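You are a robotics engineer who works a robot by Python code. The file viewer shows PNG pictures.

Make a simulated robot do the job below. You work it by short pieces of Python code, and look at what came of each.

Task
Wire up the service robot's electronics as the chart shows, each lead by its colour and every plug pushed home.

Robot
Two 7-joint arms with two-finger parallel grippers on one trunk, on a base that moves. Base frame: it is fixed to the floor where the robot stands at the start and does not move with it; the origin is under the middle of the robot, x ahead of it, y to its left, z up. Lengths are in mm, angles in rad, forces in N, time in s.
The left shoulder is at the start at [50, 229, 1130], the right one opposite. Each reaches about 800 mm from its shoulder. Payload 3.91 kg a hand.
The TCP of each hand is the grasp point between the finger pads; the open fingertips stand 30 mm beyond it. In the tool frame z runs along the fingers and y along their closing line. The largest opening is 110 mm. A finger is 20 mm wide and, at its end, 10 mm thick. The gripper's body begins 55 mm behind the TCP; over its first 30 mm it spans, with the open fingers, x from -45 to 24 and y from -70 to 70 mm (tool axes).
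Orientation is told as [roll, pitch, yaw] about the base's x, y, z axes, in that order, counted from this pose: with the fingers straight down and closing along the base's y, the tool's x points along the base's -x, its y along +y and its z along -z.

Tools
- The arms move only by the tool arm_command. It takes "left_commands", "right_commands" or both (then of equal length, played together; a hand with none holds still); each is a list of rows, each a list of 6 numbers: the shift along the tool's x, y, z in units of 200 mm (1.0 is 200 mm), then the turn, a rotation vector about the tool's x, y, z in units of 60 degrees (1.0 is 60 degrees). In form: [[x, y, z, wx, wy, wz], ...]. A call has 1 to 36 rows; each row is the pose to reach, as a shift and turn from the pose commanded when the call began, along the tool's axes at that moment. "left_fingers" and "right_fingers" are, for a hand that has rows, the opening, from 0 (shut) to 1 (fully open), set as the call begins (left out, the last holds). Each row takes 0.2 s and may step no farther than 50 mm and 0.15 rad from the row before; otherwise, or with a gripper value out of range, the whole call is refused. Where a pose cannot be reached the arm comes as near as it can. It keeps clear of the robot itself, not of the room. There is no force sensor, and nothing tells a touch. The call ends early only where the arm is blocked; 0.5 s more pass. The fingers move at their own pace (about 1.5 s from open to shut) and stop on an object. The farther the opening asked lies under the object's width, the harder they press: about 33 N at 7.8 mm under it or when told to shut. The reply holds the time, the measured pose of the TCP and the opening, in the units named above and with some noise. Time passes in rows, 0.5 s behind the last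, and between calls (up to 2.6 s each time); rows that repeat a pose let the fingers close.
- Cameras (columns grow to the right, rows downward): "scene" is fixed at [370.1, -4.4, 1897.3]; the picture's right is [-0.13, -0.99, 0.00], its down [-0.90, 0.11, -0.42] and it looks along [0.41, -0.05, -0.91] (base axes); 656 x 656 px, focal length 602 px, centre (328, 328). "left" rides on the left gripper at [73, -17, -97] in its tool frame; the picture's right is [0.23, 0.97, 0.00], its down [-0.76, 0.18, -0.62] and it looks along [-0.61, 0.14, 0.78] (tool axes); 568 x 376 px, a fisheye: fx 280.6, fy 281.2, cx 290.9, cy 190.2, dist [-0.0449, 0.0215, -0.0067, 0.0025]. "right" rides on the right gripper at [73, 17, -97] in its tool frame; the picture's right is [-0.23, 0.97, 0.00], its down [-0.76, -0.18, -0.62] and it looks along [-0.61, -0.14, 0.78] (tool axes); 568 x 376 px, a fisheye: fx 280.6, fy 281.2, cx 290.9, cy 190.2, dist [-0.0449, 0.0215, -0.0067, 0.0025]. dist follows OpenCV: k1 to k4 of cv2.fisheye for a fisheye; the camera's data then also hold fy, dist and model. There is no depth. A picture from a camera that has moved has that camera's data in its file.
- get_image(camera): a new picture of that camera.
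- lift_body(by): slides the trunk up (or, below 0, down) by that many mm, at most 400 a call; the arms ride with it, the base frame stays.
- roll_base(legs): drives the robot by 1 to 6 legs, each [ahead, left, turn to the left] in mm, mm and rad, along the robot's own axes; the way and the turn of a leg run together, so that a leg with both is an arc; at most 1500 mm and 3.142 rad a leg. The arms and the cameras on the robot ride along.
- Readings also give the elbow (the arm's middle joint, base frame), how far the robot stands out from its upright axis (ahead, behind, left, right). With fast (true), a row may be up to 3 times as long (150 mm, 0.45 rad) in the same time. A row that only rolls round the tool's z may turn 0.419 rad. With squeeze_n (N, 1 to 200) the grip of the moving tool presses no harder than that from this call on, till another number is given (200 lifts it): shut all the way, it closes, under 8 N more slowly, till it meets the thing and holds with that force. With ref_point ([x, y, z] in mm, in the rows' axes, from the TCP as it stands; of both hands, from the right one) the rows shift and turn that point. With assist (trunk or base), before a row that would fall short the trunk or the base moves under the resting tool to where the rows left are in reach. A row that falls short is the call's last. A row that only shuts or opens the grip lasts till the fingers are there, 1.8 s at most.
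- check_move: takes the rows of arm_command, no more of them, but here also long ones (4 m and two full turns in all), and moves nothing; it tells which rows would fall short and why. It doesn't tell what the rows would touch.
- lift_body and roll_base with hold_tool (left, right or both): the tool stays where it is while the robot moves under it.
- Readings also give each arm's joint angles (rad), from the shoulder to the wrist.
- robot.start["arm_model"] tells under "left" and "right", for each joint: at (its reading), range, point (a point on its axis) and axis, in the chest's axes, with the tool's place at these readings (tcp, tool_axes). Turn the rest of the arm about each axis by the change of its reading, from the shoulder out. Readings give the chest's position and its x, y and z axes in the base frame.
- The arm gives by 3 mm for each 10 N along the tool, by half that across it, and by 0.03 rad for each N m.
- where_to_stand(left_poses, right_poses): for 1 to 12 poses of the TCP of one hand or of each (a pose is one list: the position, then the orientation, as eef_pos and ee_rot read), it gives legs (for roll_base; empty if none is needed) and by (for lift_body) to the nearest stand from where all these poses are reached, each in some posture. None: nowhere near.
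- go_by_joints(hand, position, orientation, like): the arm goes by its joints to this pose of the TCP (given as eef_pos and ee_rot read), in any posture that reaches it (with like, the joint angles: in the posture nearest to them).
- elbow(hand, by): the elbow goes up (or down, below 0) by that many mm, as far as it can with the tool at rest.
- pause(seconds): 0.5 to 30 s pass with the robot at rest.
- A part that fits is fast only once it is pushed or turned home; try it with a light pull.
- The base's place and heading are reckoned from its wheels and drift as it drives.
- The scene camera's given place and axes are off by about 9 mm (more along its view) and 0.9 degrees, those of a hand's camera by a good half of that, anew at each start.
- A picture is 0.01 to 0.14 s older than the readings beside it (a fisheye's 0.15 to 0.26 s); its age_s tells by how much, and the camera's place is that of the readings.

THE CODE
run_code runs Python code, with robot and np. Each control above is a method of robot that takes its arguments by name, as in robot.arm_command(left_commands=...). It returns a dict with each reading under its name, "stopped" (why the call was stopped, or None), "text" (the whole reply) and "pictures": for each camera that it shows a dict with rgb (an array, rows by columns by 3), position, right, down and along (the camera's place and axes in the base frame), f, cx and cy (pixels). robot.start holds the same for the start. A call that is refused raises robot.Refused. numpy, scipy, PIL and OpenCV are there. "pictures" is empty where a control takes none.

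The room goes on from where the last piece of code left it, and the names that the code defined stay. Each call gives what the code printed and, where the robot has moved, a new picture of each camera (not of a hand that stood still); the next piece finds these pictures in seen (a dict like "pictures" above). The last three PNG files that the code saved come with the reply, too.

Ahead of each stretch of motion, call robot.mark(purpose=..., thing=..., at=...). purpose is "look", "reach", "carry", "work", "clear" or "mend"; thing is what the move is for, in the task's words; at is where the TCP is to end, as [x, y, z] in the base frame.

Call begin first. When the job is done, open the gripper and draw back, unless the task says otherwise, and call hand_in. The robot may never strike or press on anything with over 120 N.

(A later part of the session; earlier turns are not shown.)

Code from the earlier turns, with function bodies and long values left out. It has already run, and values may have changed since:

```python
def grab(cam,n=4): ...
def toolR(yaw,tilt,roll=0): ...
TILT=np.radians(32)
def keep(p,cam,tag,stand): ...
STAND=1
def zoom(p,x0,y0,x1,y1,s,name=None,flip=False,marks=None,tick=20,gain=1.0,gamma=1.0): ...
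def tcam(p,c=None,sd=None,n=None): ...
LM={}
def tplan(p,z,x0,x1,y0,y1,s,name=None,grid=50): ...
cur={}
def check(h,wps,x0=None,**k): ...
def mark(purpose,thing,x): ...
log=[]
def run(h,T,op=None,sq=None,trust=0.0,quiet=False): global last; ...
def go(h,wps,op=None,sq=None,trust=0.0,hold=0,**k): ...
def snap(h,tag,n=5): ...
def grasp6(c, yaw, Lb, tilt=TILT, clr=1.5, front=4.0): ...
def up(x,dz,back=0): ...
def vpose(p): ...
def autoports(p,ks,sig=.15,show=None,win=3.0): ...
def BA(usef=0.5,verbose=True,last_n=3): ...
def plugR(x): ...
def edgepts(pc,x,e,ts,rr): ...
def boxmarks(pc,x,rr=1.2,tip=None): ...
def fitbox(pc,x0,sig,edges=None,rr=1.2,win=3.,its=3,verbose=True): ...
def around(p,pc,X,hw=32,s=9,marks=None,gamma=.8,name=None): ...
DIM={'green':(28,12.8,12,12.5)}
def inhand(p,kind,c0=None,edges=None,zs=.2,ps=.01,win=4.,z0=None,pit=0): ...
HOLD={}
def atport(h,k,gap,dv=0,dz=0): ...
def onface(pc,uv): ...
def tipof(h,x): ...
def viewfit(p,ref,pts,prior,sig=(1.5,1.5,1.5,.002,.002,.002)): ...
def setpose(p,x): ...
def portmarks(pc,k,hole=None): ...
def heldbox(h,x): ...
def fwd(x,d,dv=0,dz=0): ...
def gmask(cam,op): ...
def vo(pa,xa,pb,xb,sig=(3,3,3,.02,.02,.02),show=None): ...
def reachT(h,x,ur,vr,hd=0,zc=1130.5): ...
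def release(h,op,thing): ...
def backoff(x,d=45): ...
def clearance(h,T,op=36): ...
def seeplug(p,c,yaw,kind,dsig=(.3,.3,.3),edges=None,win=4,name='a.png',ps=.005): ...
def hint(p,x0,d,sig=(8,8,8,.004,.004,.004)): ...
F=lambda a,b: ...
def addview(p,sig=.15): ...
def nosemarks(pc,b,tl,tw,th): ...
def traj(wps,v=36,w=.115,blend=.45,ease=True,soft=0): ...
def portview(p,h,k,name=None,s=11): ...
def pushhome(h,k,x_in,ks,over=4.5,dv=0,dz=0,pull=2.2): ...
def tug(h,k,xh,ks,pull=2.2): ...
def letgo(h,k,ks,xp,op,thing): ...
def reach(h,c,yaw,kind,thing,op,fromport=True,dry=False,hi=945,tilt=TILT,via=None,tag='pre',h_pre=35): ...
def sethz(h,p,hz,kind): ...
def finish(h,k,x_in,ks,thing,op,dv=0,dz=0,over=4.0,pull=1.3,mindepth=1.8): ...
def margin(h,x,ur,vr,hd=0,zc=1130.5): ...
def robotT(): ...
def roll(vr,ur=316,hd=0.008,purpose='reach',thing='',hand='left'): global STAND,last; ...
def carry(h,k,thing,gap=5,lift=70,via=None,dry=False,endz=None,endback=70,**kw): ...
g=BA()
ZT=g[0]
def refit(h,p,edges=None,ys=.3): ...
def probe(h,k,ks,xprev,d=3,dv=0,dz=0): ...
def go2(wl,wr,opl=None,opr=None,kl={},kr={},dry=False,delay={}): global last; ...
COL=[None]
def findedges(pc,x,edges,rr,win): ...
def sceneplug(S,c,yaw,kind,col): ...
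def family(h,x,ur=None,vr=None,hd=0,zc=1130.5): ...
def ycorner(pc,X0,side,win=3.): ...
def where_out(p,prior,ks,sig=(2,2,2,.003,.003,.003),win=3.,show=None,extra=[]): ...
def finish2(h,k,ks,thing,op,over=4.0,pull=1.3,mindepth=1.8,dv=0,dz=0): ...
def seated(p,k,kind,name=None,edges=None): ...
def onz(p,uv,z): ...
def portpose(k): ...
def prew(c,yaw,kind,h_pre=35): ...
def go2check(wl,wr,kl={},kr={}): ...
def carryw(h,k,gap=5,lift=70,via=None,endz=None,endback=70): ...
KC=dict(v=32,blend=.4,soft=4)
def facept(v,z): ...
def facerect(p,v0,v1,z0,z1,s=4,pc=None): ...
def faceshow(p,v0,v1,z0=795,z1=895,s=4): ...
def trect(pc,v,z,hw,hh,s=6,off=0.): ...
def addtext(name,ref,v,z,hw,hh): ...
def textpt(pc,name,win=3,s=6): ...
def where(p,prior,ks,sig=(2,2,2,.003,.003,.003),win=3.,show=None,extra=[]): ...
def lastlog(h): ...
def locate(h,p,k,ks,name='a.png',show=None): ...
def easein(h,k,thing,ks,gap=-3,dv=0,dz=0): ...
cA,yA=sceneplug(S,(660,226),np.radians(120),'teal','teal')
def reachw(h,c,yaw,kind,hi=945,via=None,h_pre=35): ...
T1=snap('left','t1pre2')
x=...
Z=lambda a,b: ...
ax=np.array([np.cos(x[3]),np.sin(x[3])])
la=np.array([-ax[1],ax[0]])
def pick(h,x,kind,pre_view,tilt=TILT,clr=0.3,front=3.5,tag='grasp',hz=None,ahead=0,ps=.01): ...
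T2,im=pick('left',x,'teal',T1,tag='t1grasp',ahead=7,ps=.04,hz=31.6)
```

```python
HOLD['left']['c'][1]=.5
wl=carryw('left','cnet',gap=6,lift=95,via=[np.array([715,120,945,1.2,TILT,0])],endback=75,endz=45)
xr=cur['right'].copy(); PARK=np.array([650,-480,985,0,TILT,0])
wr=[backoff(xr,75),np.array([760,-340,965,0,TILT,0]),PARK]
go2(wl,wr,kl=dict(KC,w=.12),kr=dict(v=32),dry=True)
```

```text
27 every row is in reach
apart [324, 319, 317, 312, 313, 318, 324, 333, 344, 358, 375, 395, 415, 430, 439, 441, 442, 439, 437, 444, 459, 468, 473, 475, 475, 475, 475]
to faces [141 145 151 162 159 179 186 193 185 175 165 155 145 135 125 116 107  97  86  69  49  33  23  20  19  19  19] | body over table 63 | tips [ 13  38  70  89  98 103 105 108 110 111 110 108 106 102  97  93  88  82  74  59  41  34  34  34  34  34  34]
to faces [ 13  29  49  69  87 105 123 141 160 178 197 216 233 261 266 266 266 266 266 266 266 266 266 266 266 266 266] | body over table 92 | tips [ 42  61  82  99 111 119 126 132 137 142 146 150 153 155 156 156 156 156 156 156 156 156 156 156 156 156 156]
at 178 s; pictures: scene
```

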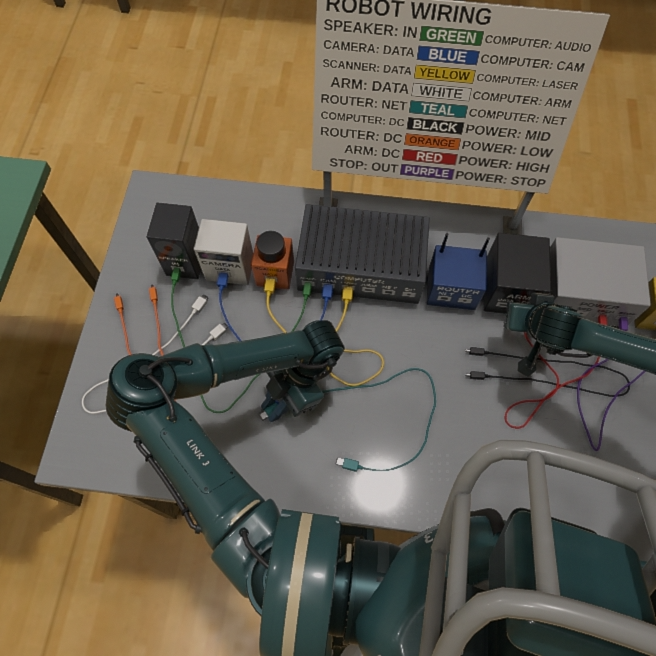

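```python
mark('carry','teal plug to COMPUTER NET',atport('left','cnet',-12))
go2(wl,wr,kl=dict(KC,w=.12),kr=dict(v=32))
T3=snap('left','cnet_port')
zoom(T3,0,0,568,290,2.7,'c.png',True)
KS=['carm','cdc','rnet','rdc']
xl=locate('left',T3,'cnet',KS,show='b.png')
```

```text
left 27 rows; stopped None | at [877.4  40.1 863.4] [ 0.01   0.591 -0.001] | err [ 0.6 -0.4  1. ] [ 0.003  0.002 -0.001] | w 16.9 | q [1.688, 0.529, -2.086, 1.723, -2.204, 0.967, -1.62]
right 27 rows; stopped None | at [ 650.  -476.7  989.8] [-0.001  0.552 -0.007] | err [0.  3.3 4.8] [-0.001 -0.006 -0.007] | w 28.2 | q [2.227, 1.937, -2.012, 2.471, -1.871, 1.393, -2.574]
cnet_port [878.92  41.58 860.12] [ 0.0055  0.5909 -0.0026] d [ 2.24  1.96 -2.08] carm(23.4x18.3 e-0.0,-0.0) cdc(24.8x18.3 e0.1,0.0) rnet(25.5x18.4 e-0.1,-0.0) rdc(25.5x18.4 e0.0,0.0)
cnet_port [874.83  40.98 861.81] [0.028 0.591 0.007] d [-4.08 -0.6   1.69] carm(29.6x18.6 e0.1,0.1) cdc(25.2x18.6 e-0.2,-0.1) rnet(25.4x18.6 e0.2,0.0) rdc(25.1x18.5 e-0.1,0.0)
tip-port [-7.91  1.39 -0.47]
at 184 s; pictures: scene, right, left, c.png, b.png, a.png
```

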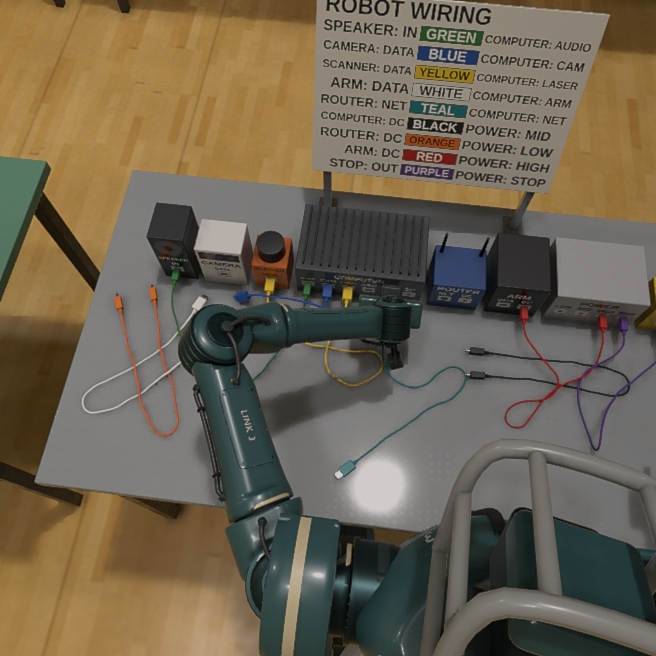

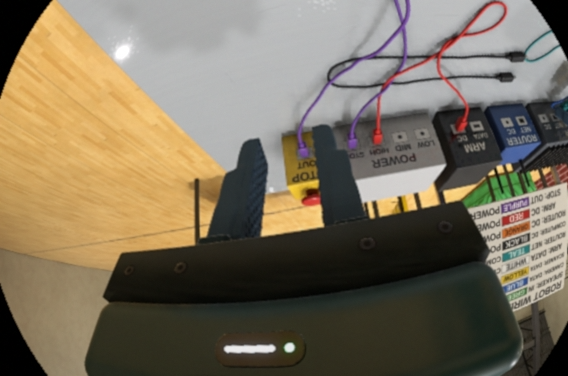

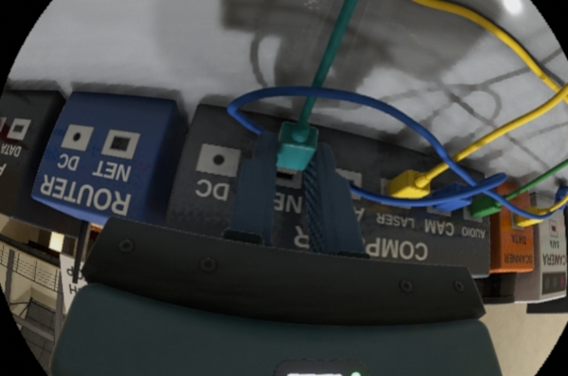

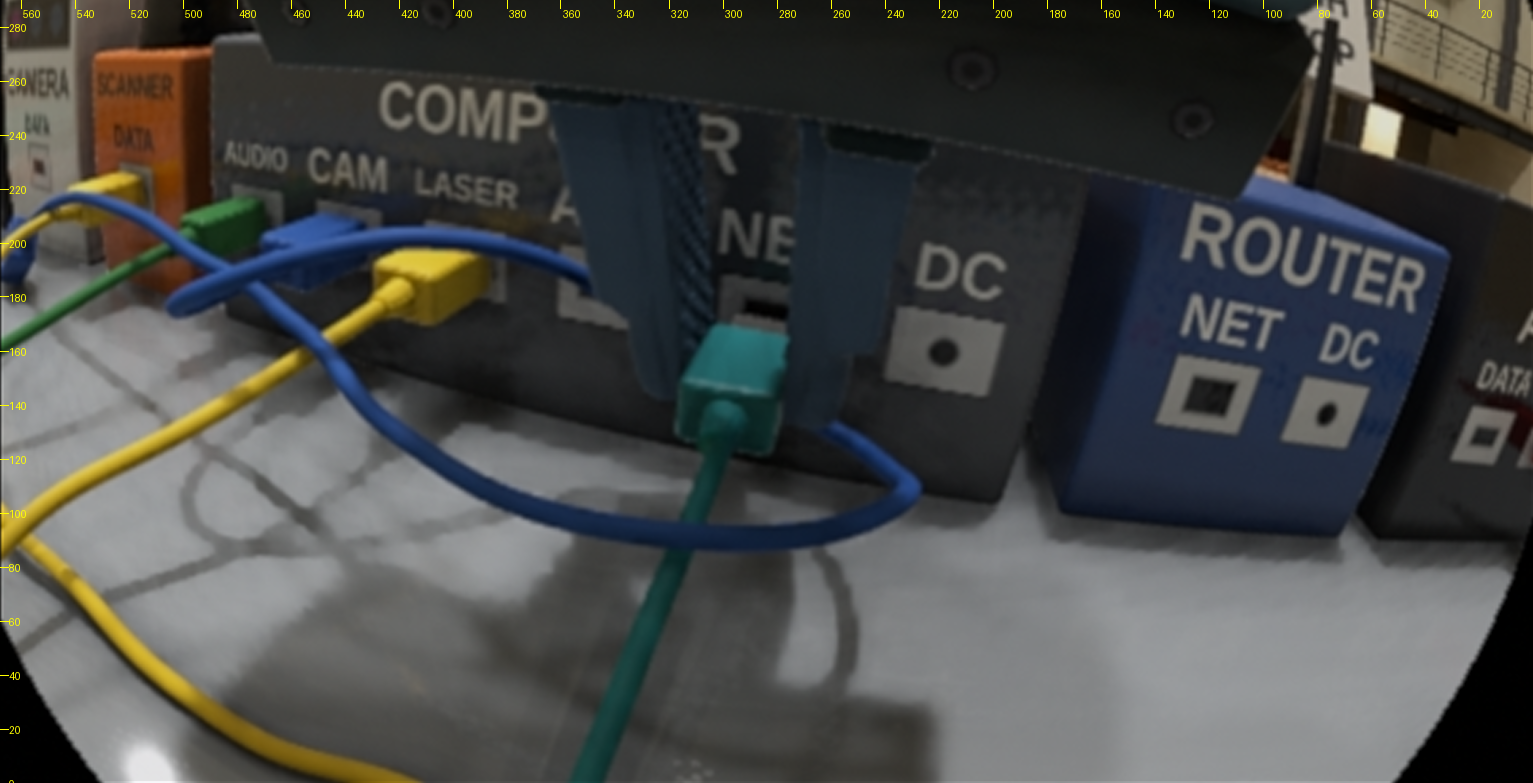

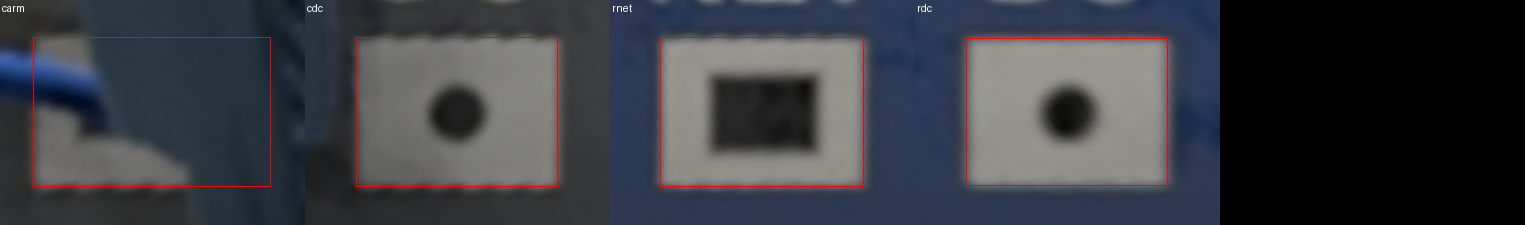

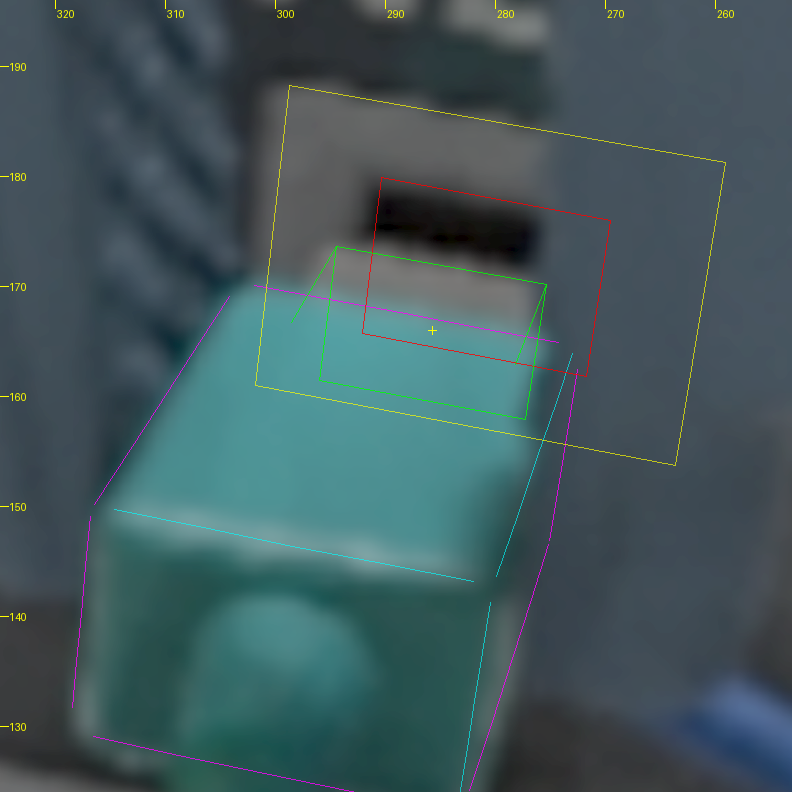

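```python
S=keep(grab('scene',8),'scene','S',STAND)
tplan(S,ZT+25,540,960,-170,480,2.3,'a.png',50)
T3b=snap('left','cnet_port2',8)
zoom(T3b,340,80,568,260,6.5,'b.png',True,gain=1.3)
zoom(T3b,200,70,400,230,7,'c.png',True,gain=1.4)
```

```text
at 184 s; pictures: a.png, b.png, c.png
```

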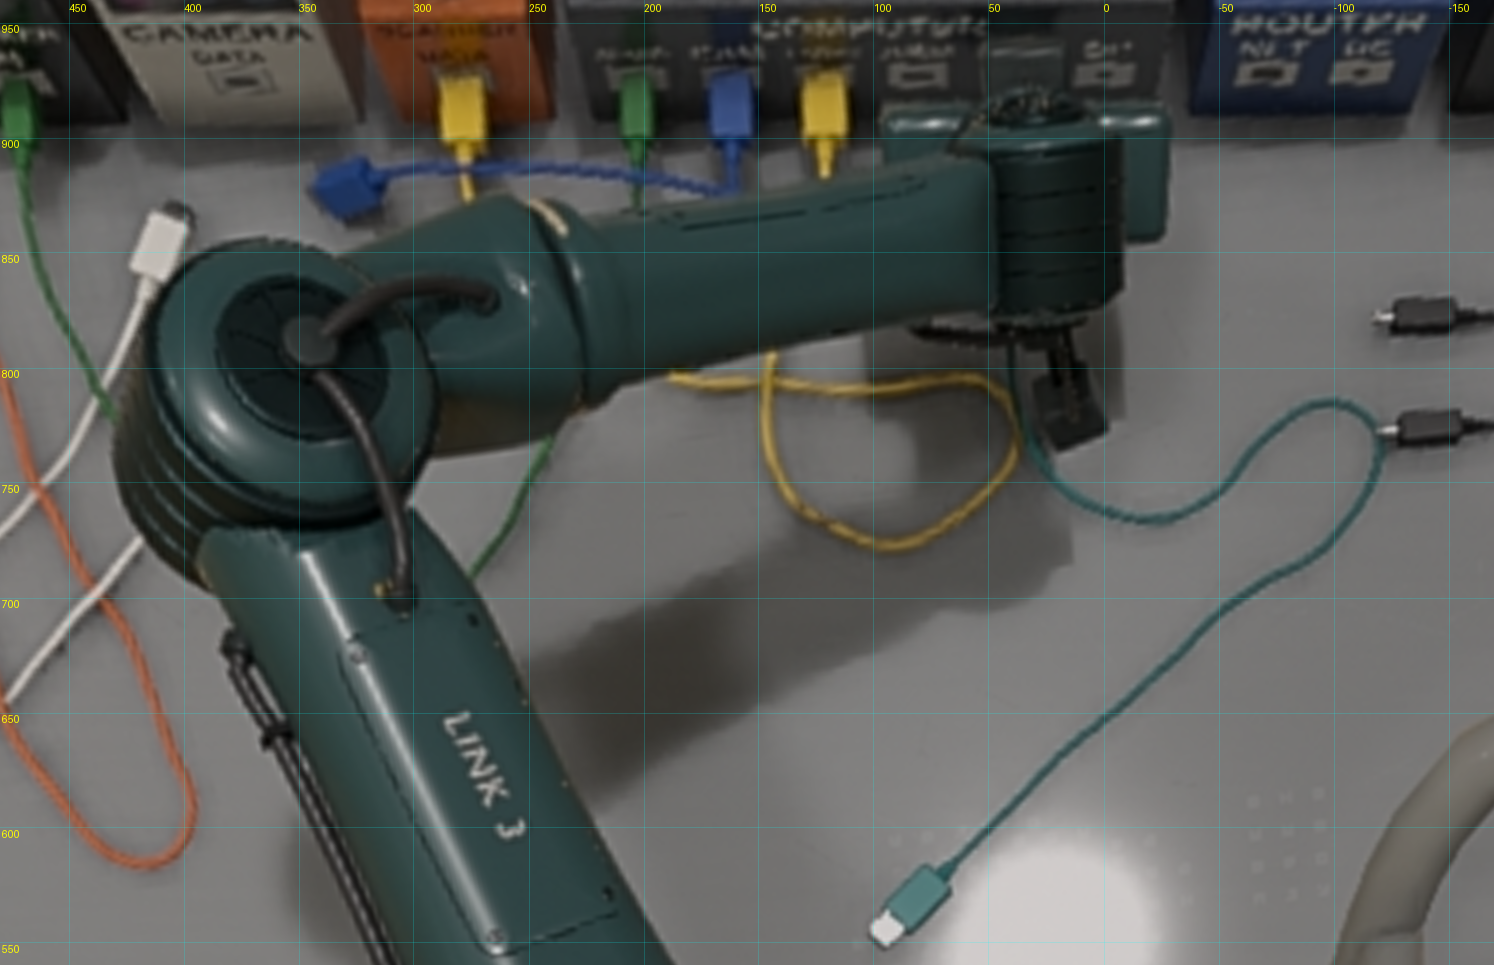

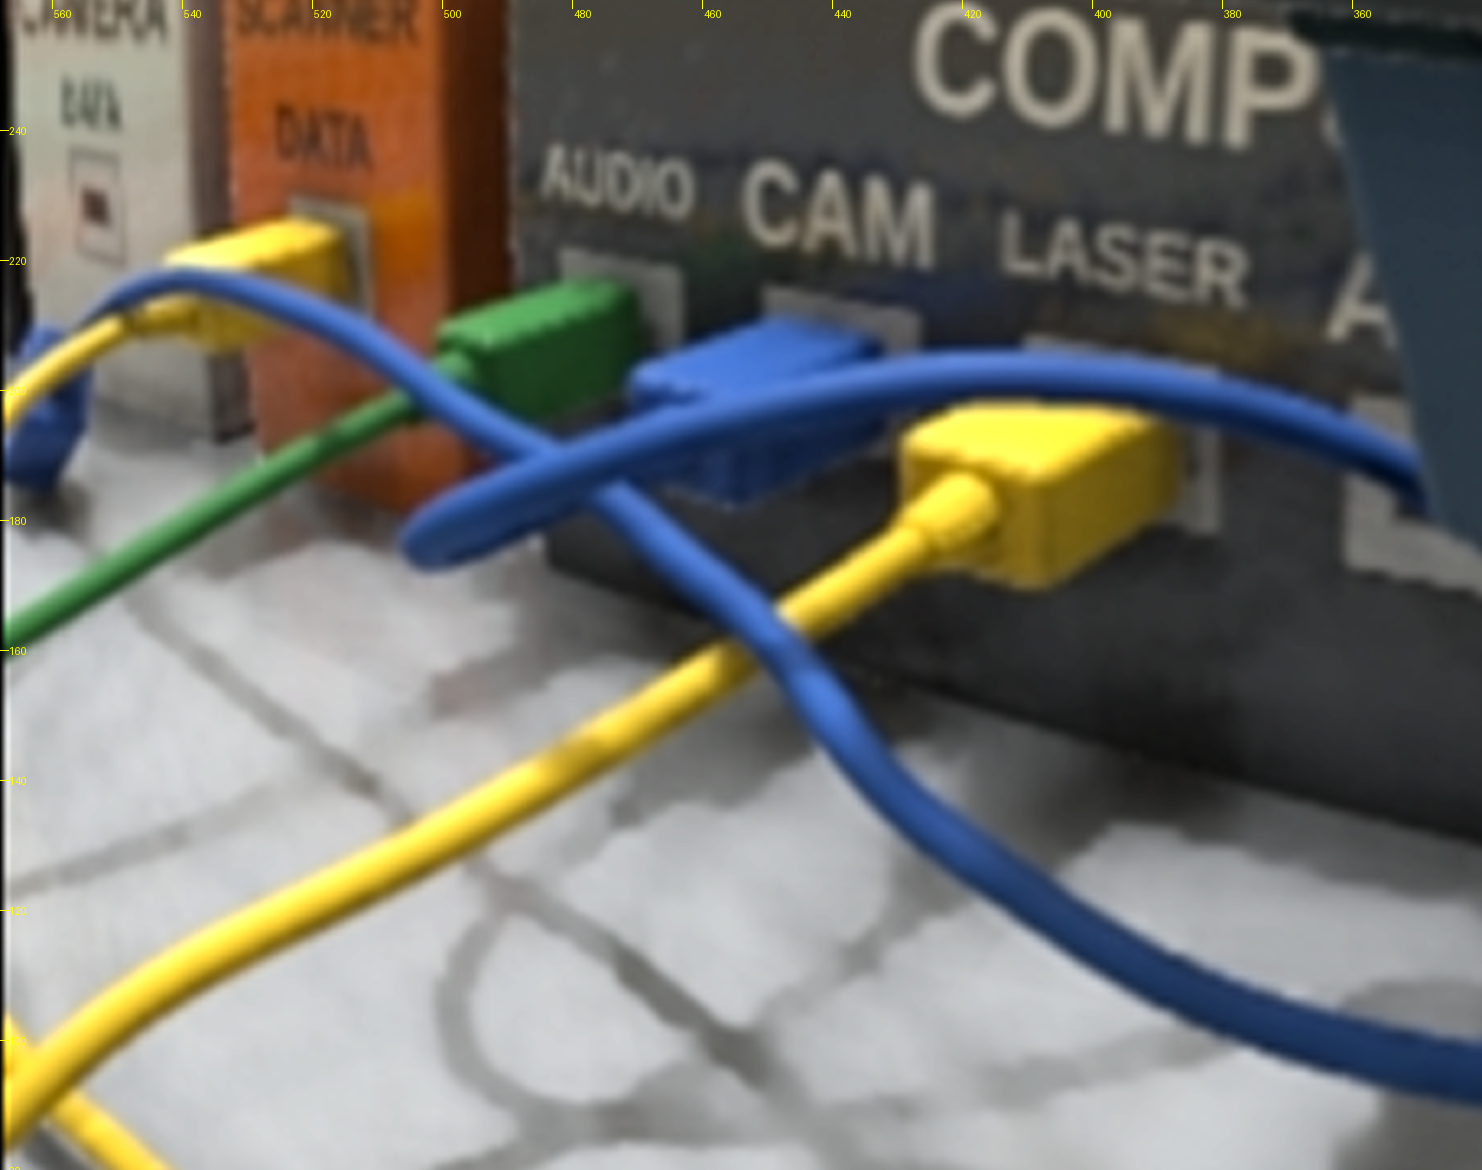

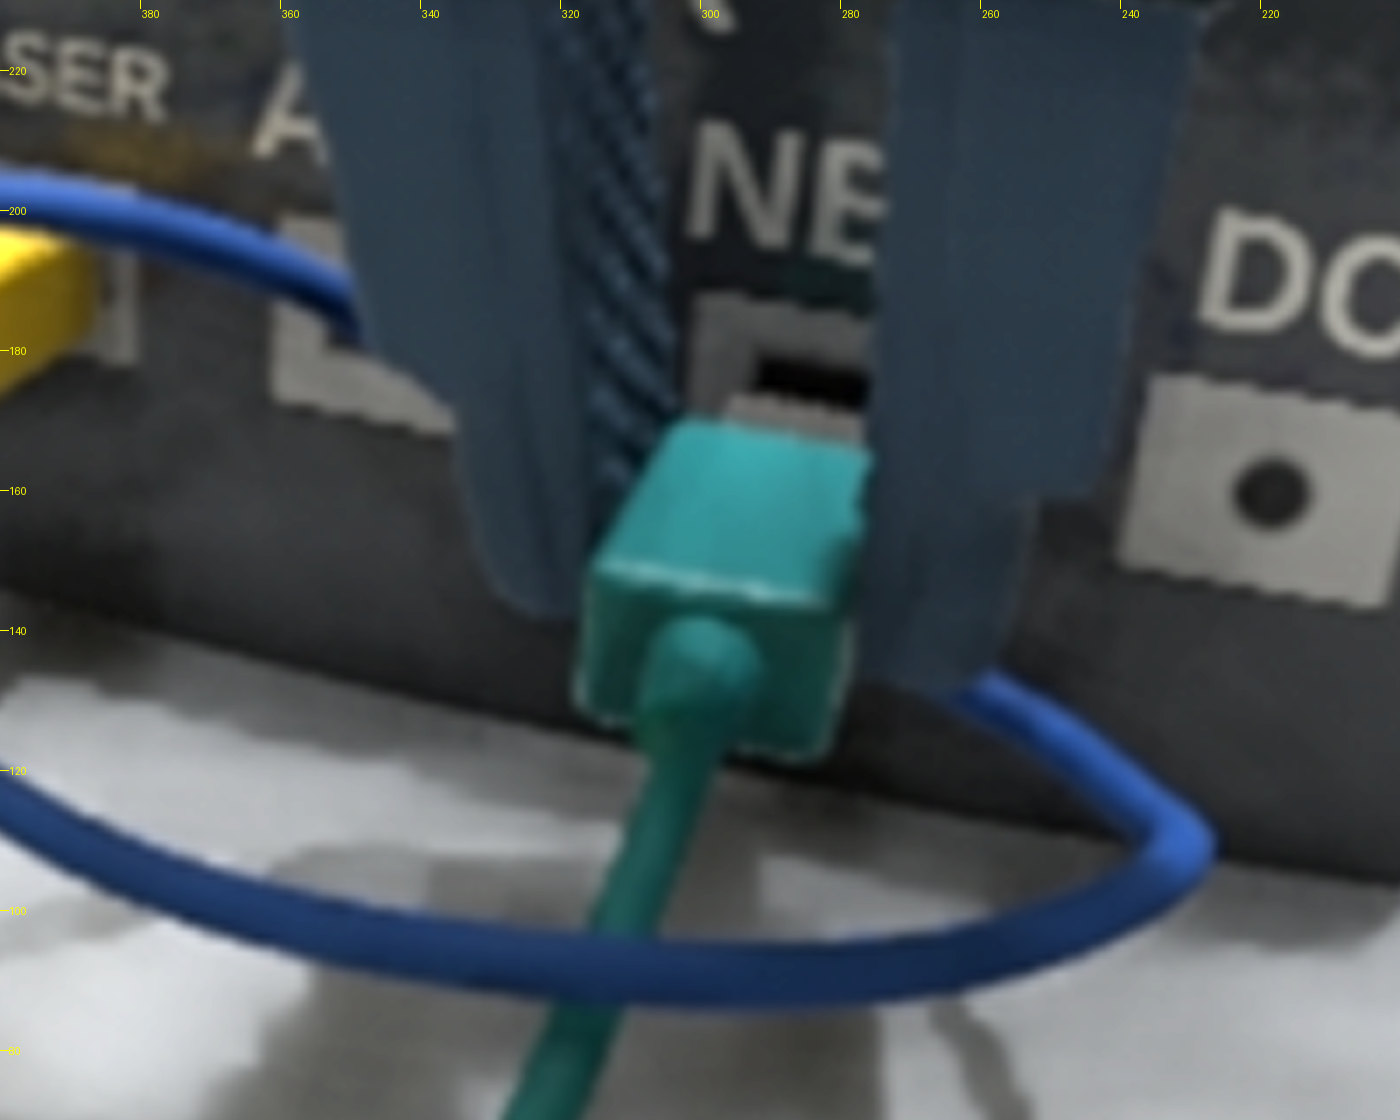

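```python
KS=['cdc','rnet','rdc','#audio']
xl=locate('left',T3b,'cnet',KS)
def flushbox(k,kind):
    L,W,H,tp=DIM[kind]; yaw=-g[3]; c=LM['P_'+k]-np.array([np.cos(yaw),np.sin(yaw),0])*L/2; return np.r_[c,yaw,0,0,L,W,H]
pc=tcam(T3b); ms=[]
for k,kind in(('laser','yel'),('ccam','blue'),('audio','green'),('scan','yel')): ms+=boxmarks(pc,flushbox(k,kind))
zoom(T3b,380,155,560,240,8.5,'b.png',True,marks=ms,gain=1.3)
COL[0]='teal'; H2,im=refit('left',T3b); im.save('c.png')
```

```text
cnet_port2 [878.11  41.49 860.5 ] [ 0.0098  0.5906 -0.0005] d [ 1.43  1.86 -1.7 ] audio[0.92] e-0.0,0.0 cdc(24.9x18.4) e0.0,-0.0 rnet(25.5x18.4) e-0.0,-0.0 rdc(25.4x18.4) e0.0,0.0
cnet_port2 [878.11  41.49 860.5 ] [ 0.0098  0.5905 -0.0005] d [0. 0. 0.] audio[0.92] e-0.0,0.0 cdc(24.9x18.4) e0.0,-0.0 rnet(25.5x18.4) e-0.0,-0.0 rdc(25.4x18.4) e0.0,0.0
tip-port [-4.62  1.02 -1.81]
box [889.31  41.71 835.25] [ 0.01   0.027 -0.   ] [28.02 17.99 12.04] | res ft:-0.2 ft:-0.1 rt:-0.2 rt:0.3 lt:-0.1 lt:0.2 rl:-0.1 rl:-0.4 rb:0.2 rb:0.4
in tool [ 4.75  0.12 27.2 ] was [ 4.53  0.5  27.36] pitch to tool 32.32
at 184 s; pictures: a.png, b.png, c.png
```

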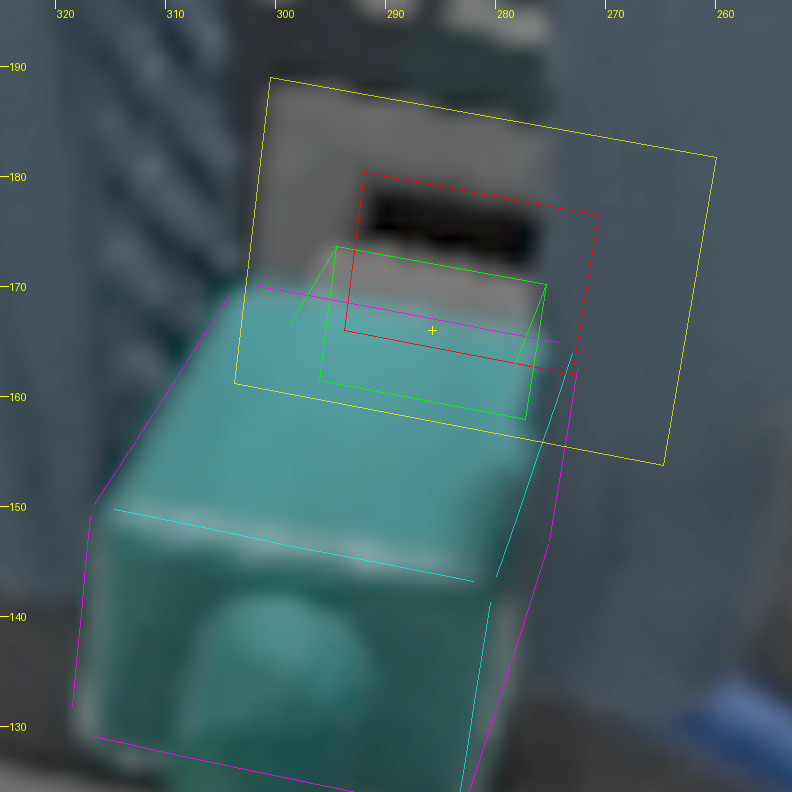

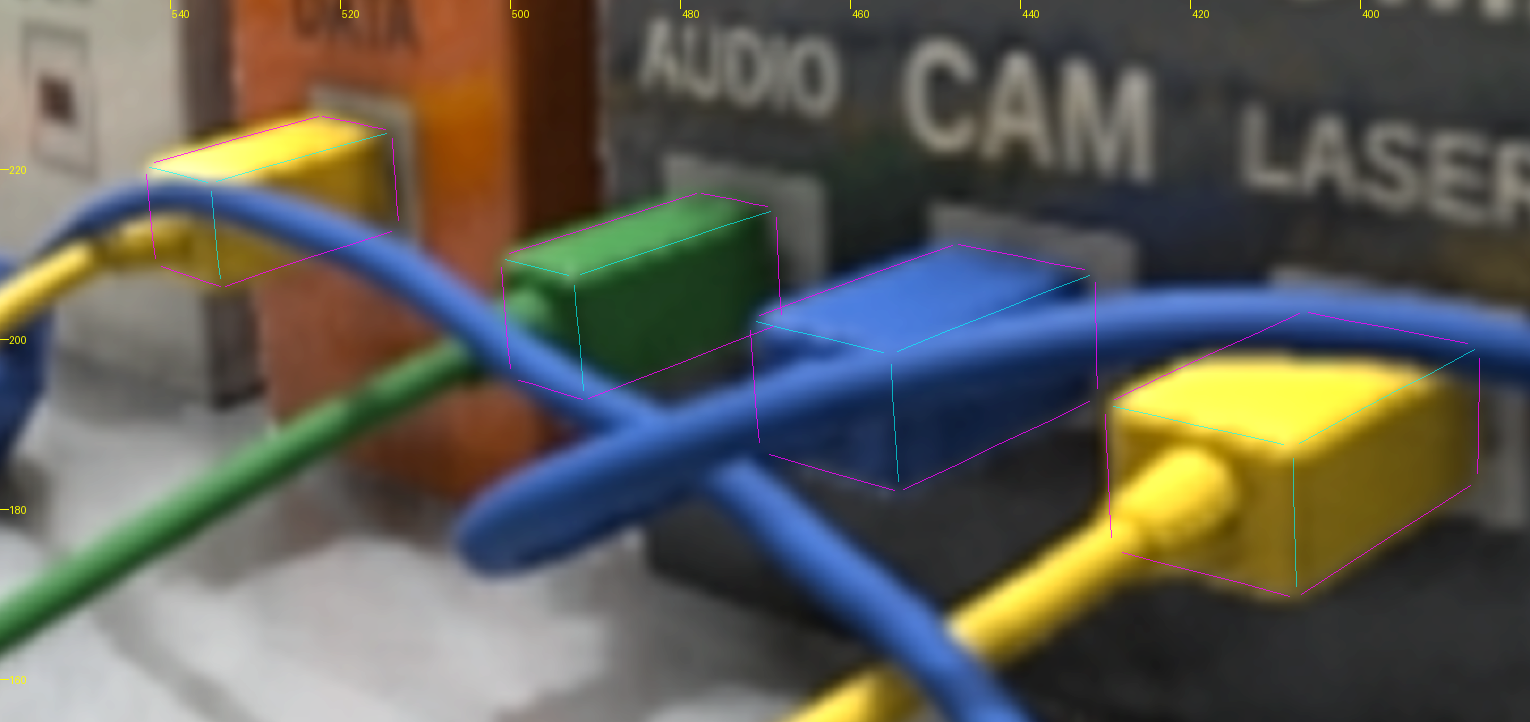

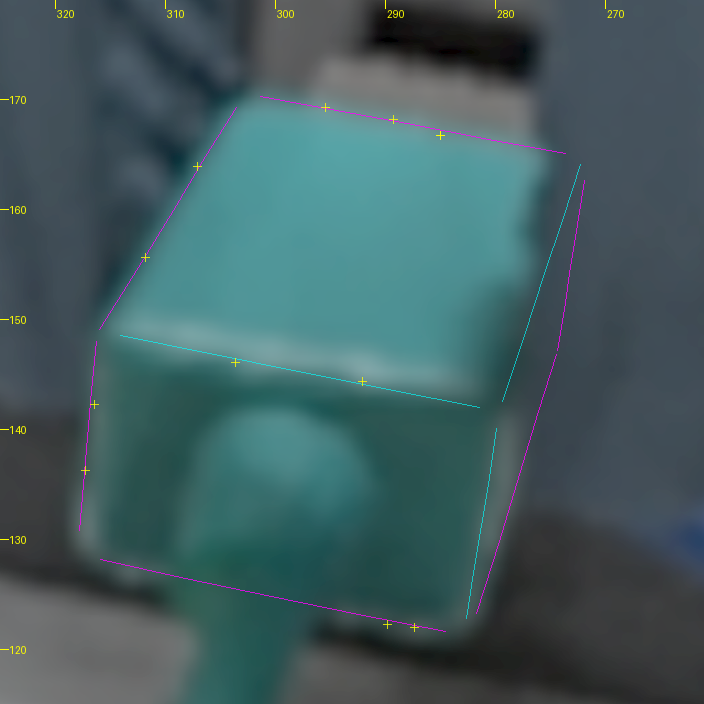

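```python
HOLD['left']=H2
x0=cur['left'].copy(); W1=x0+[-48,0,-4,0,0,0]; W1[4]=.564
mark('mend','teal plug out of the blue loop',np.array([822,35,830]))
go('left',[W1],v=12,soft=2)
M1=snap('left','m1'); zoom(M1,0,0,568,290,2.7,'c.png',True)
```

```text
left 8 rows; stopped None | at [828.8  40.3 857.9] [0.013 0.559 0.007] | err [-1.3 -1.2  1.4] [ 0.003 -0.005  0.007] | w 16.9 | q [1.696, 0.579, -2.094, 1.897, -2.25, 1.049, -1.525] t 185.5
at 186 s; pictures: scene, left, c.png
```

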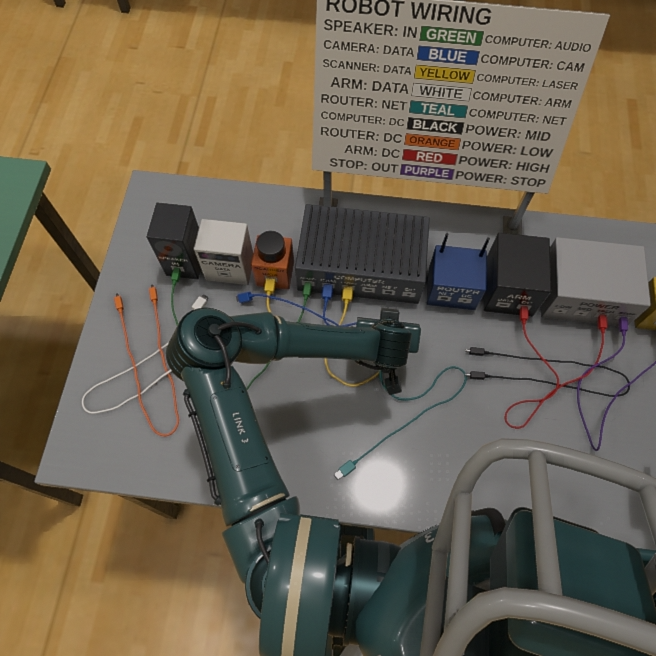

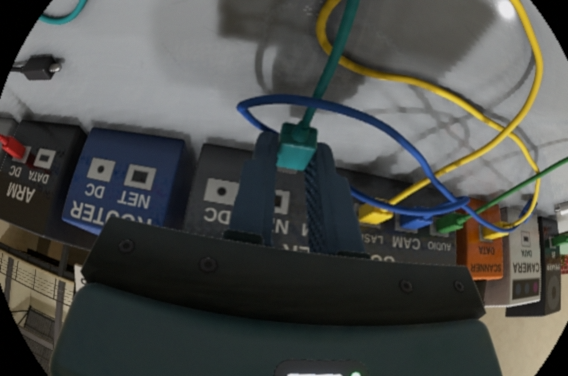

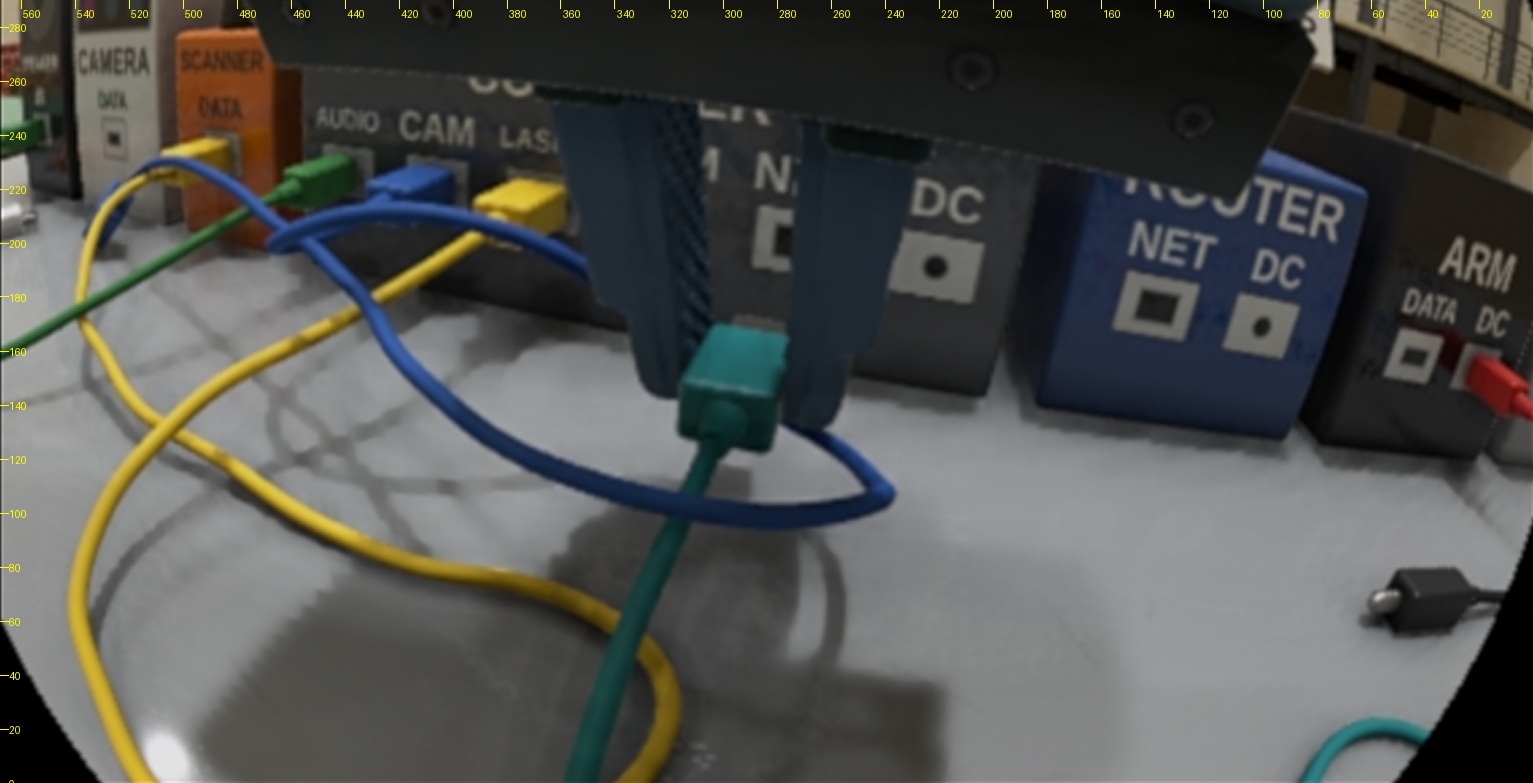

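```python
def aboutplug(h,c,yaw,tilt=None):
    H=HOLD[h]; a=H['R'][:,0]; tilt=np.arctan2(a[2],-a[0]) if tilt is None else tilt
    return np.r_[np.array(c,float)-toolR(yaw,tilt)@H['c'],yaw,tilt,0]
x1=where(M1,cur['left'],['cdc','rnet','rdc'],sig=(4,4,4,.006,.006,.006)); cur['left']=x1.copy()
b=heldbox('left',cur['left']); print(b[:3])
w=[aboutplug('left',[838,36,834],.65),aboutplug('left',[834,32,834],1.3)]
check('left',w+[aboutplug('left',[834,32,ZT+6],1.3)],w=.1); clearance('left',traj([cur['left']]+w,w=.1),18)
```

```text
m1 [829.11  40.16 857.79] [0.0143 0.559  0.0057] d [ 0.29 -0.13 -0.11] cdc(24.6x18.5 e0.0,-0.0) rnet(25.6x18.6 e-0.0,-0.0) rdc(25.4x18.5 e0.0,0.0)
[839.49921765  40.57079108 832.21062172]
16 rows: every row is in reach
to faces [66 65 63 58 52 46 40 35 30 26 23 20 18 17 17] | body over table 78 | tips [29 29 29 29 30 30 30 30 30 30 30 30 31 31 31]
at 186 s; pictures: scene
```

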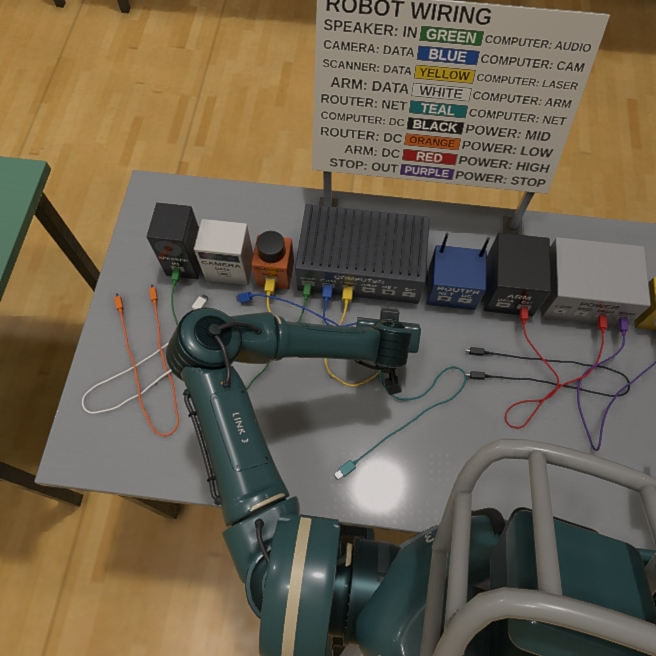

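```python
w=[aboutplug('left',[835,36,834],.65),aboutplug('left',[829,32,834],1.3)]
go('left',w,w=.1,soft=2)
M2=snap('left','m2'); zoom(M2,0,0,568,290,2.7,'c.png',True)
```

```text
left 17 rows; stopped None | at [825.5  22.1 860.3] [ 1.292  0.558 -0.005] | err [-0.8  0.3  0.8] [-0.008 -0.006 -0.005] | w 16.8 | q [1.541, 0.216, -1.887, 1.414, -1.881, 1.7, -0.614] t 189.0
at 189 s; pictures: scene, left, c.png
```

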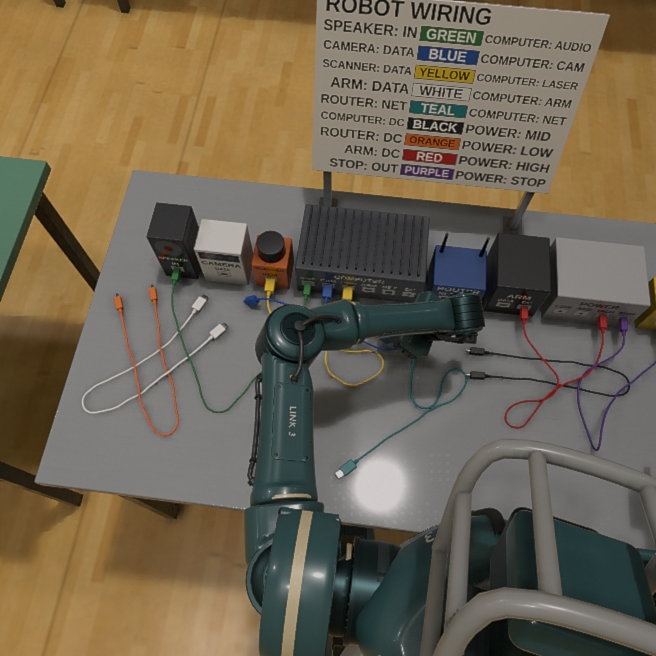

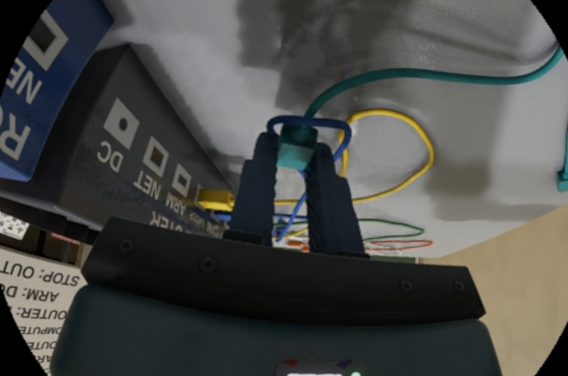

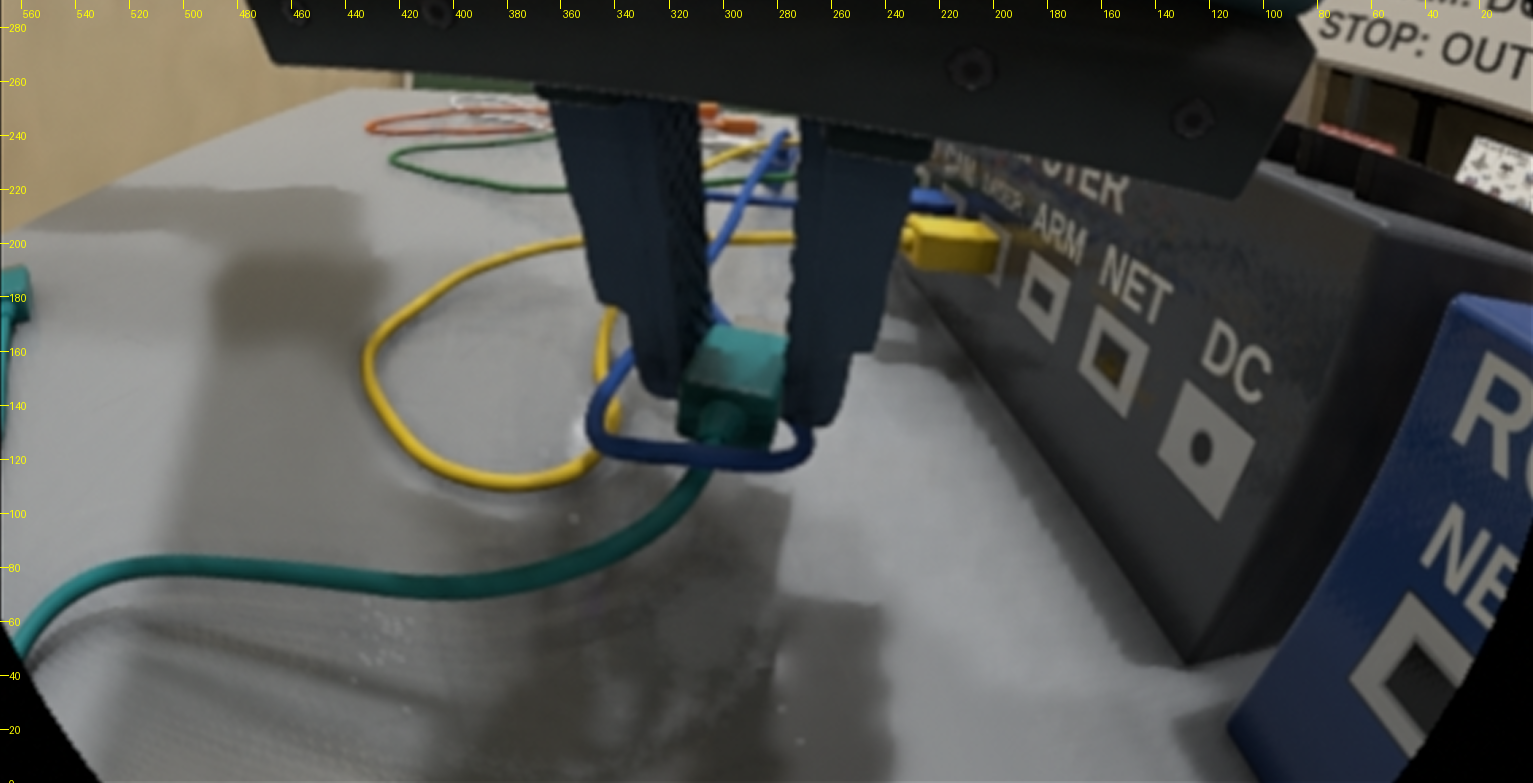

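```python
zoom(M2,240,90,370,250,7,'a.png',True,gain=1.6)
w=[aboutplug('left',[827,36,ZT+6+5.0],1.42)]
go('left',w,v=8,soft=2)
M3=snap('left','m3'); zoom(M3,0,0,568,290,2.7,'c.png',True); zoom(M3,240,90,370,250,7,'b.png',True,gain=1.6)
```

```text
left 8 rows; stopped None | at [825.4  25.2 836.7] [ 1.417  0.569 -0.001] | err [-0.2 -0.4  1.9] [-0.003  0.005 -0.001] | w 16.8 | q [1.485, 0.183, -1.895, 1.318, -1.869, 1.707, -0.541] t 190.7
at 191 s; pictures: scene, left, a.png, c.png, b.png
```

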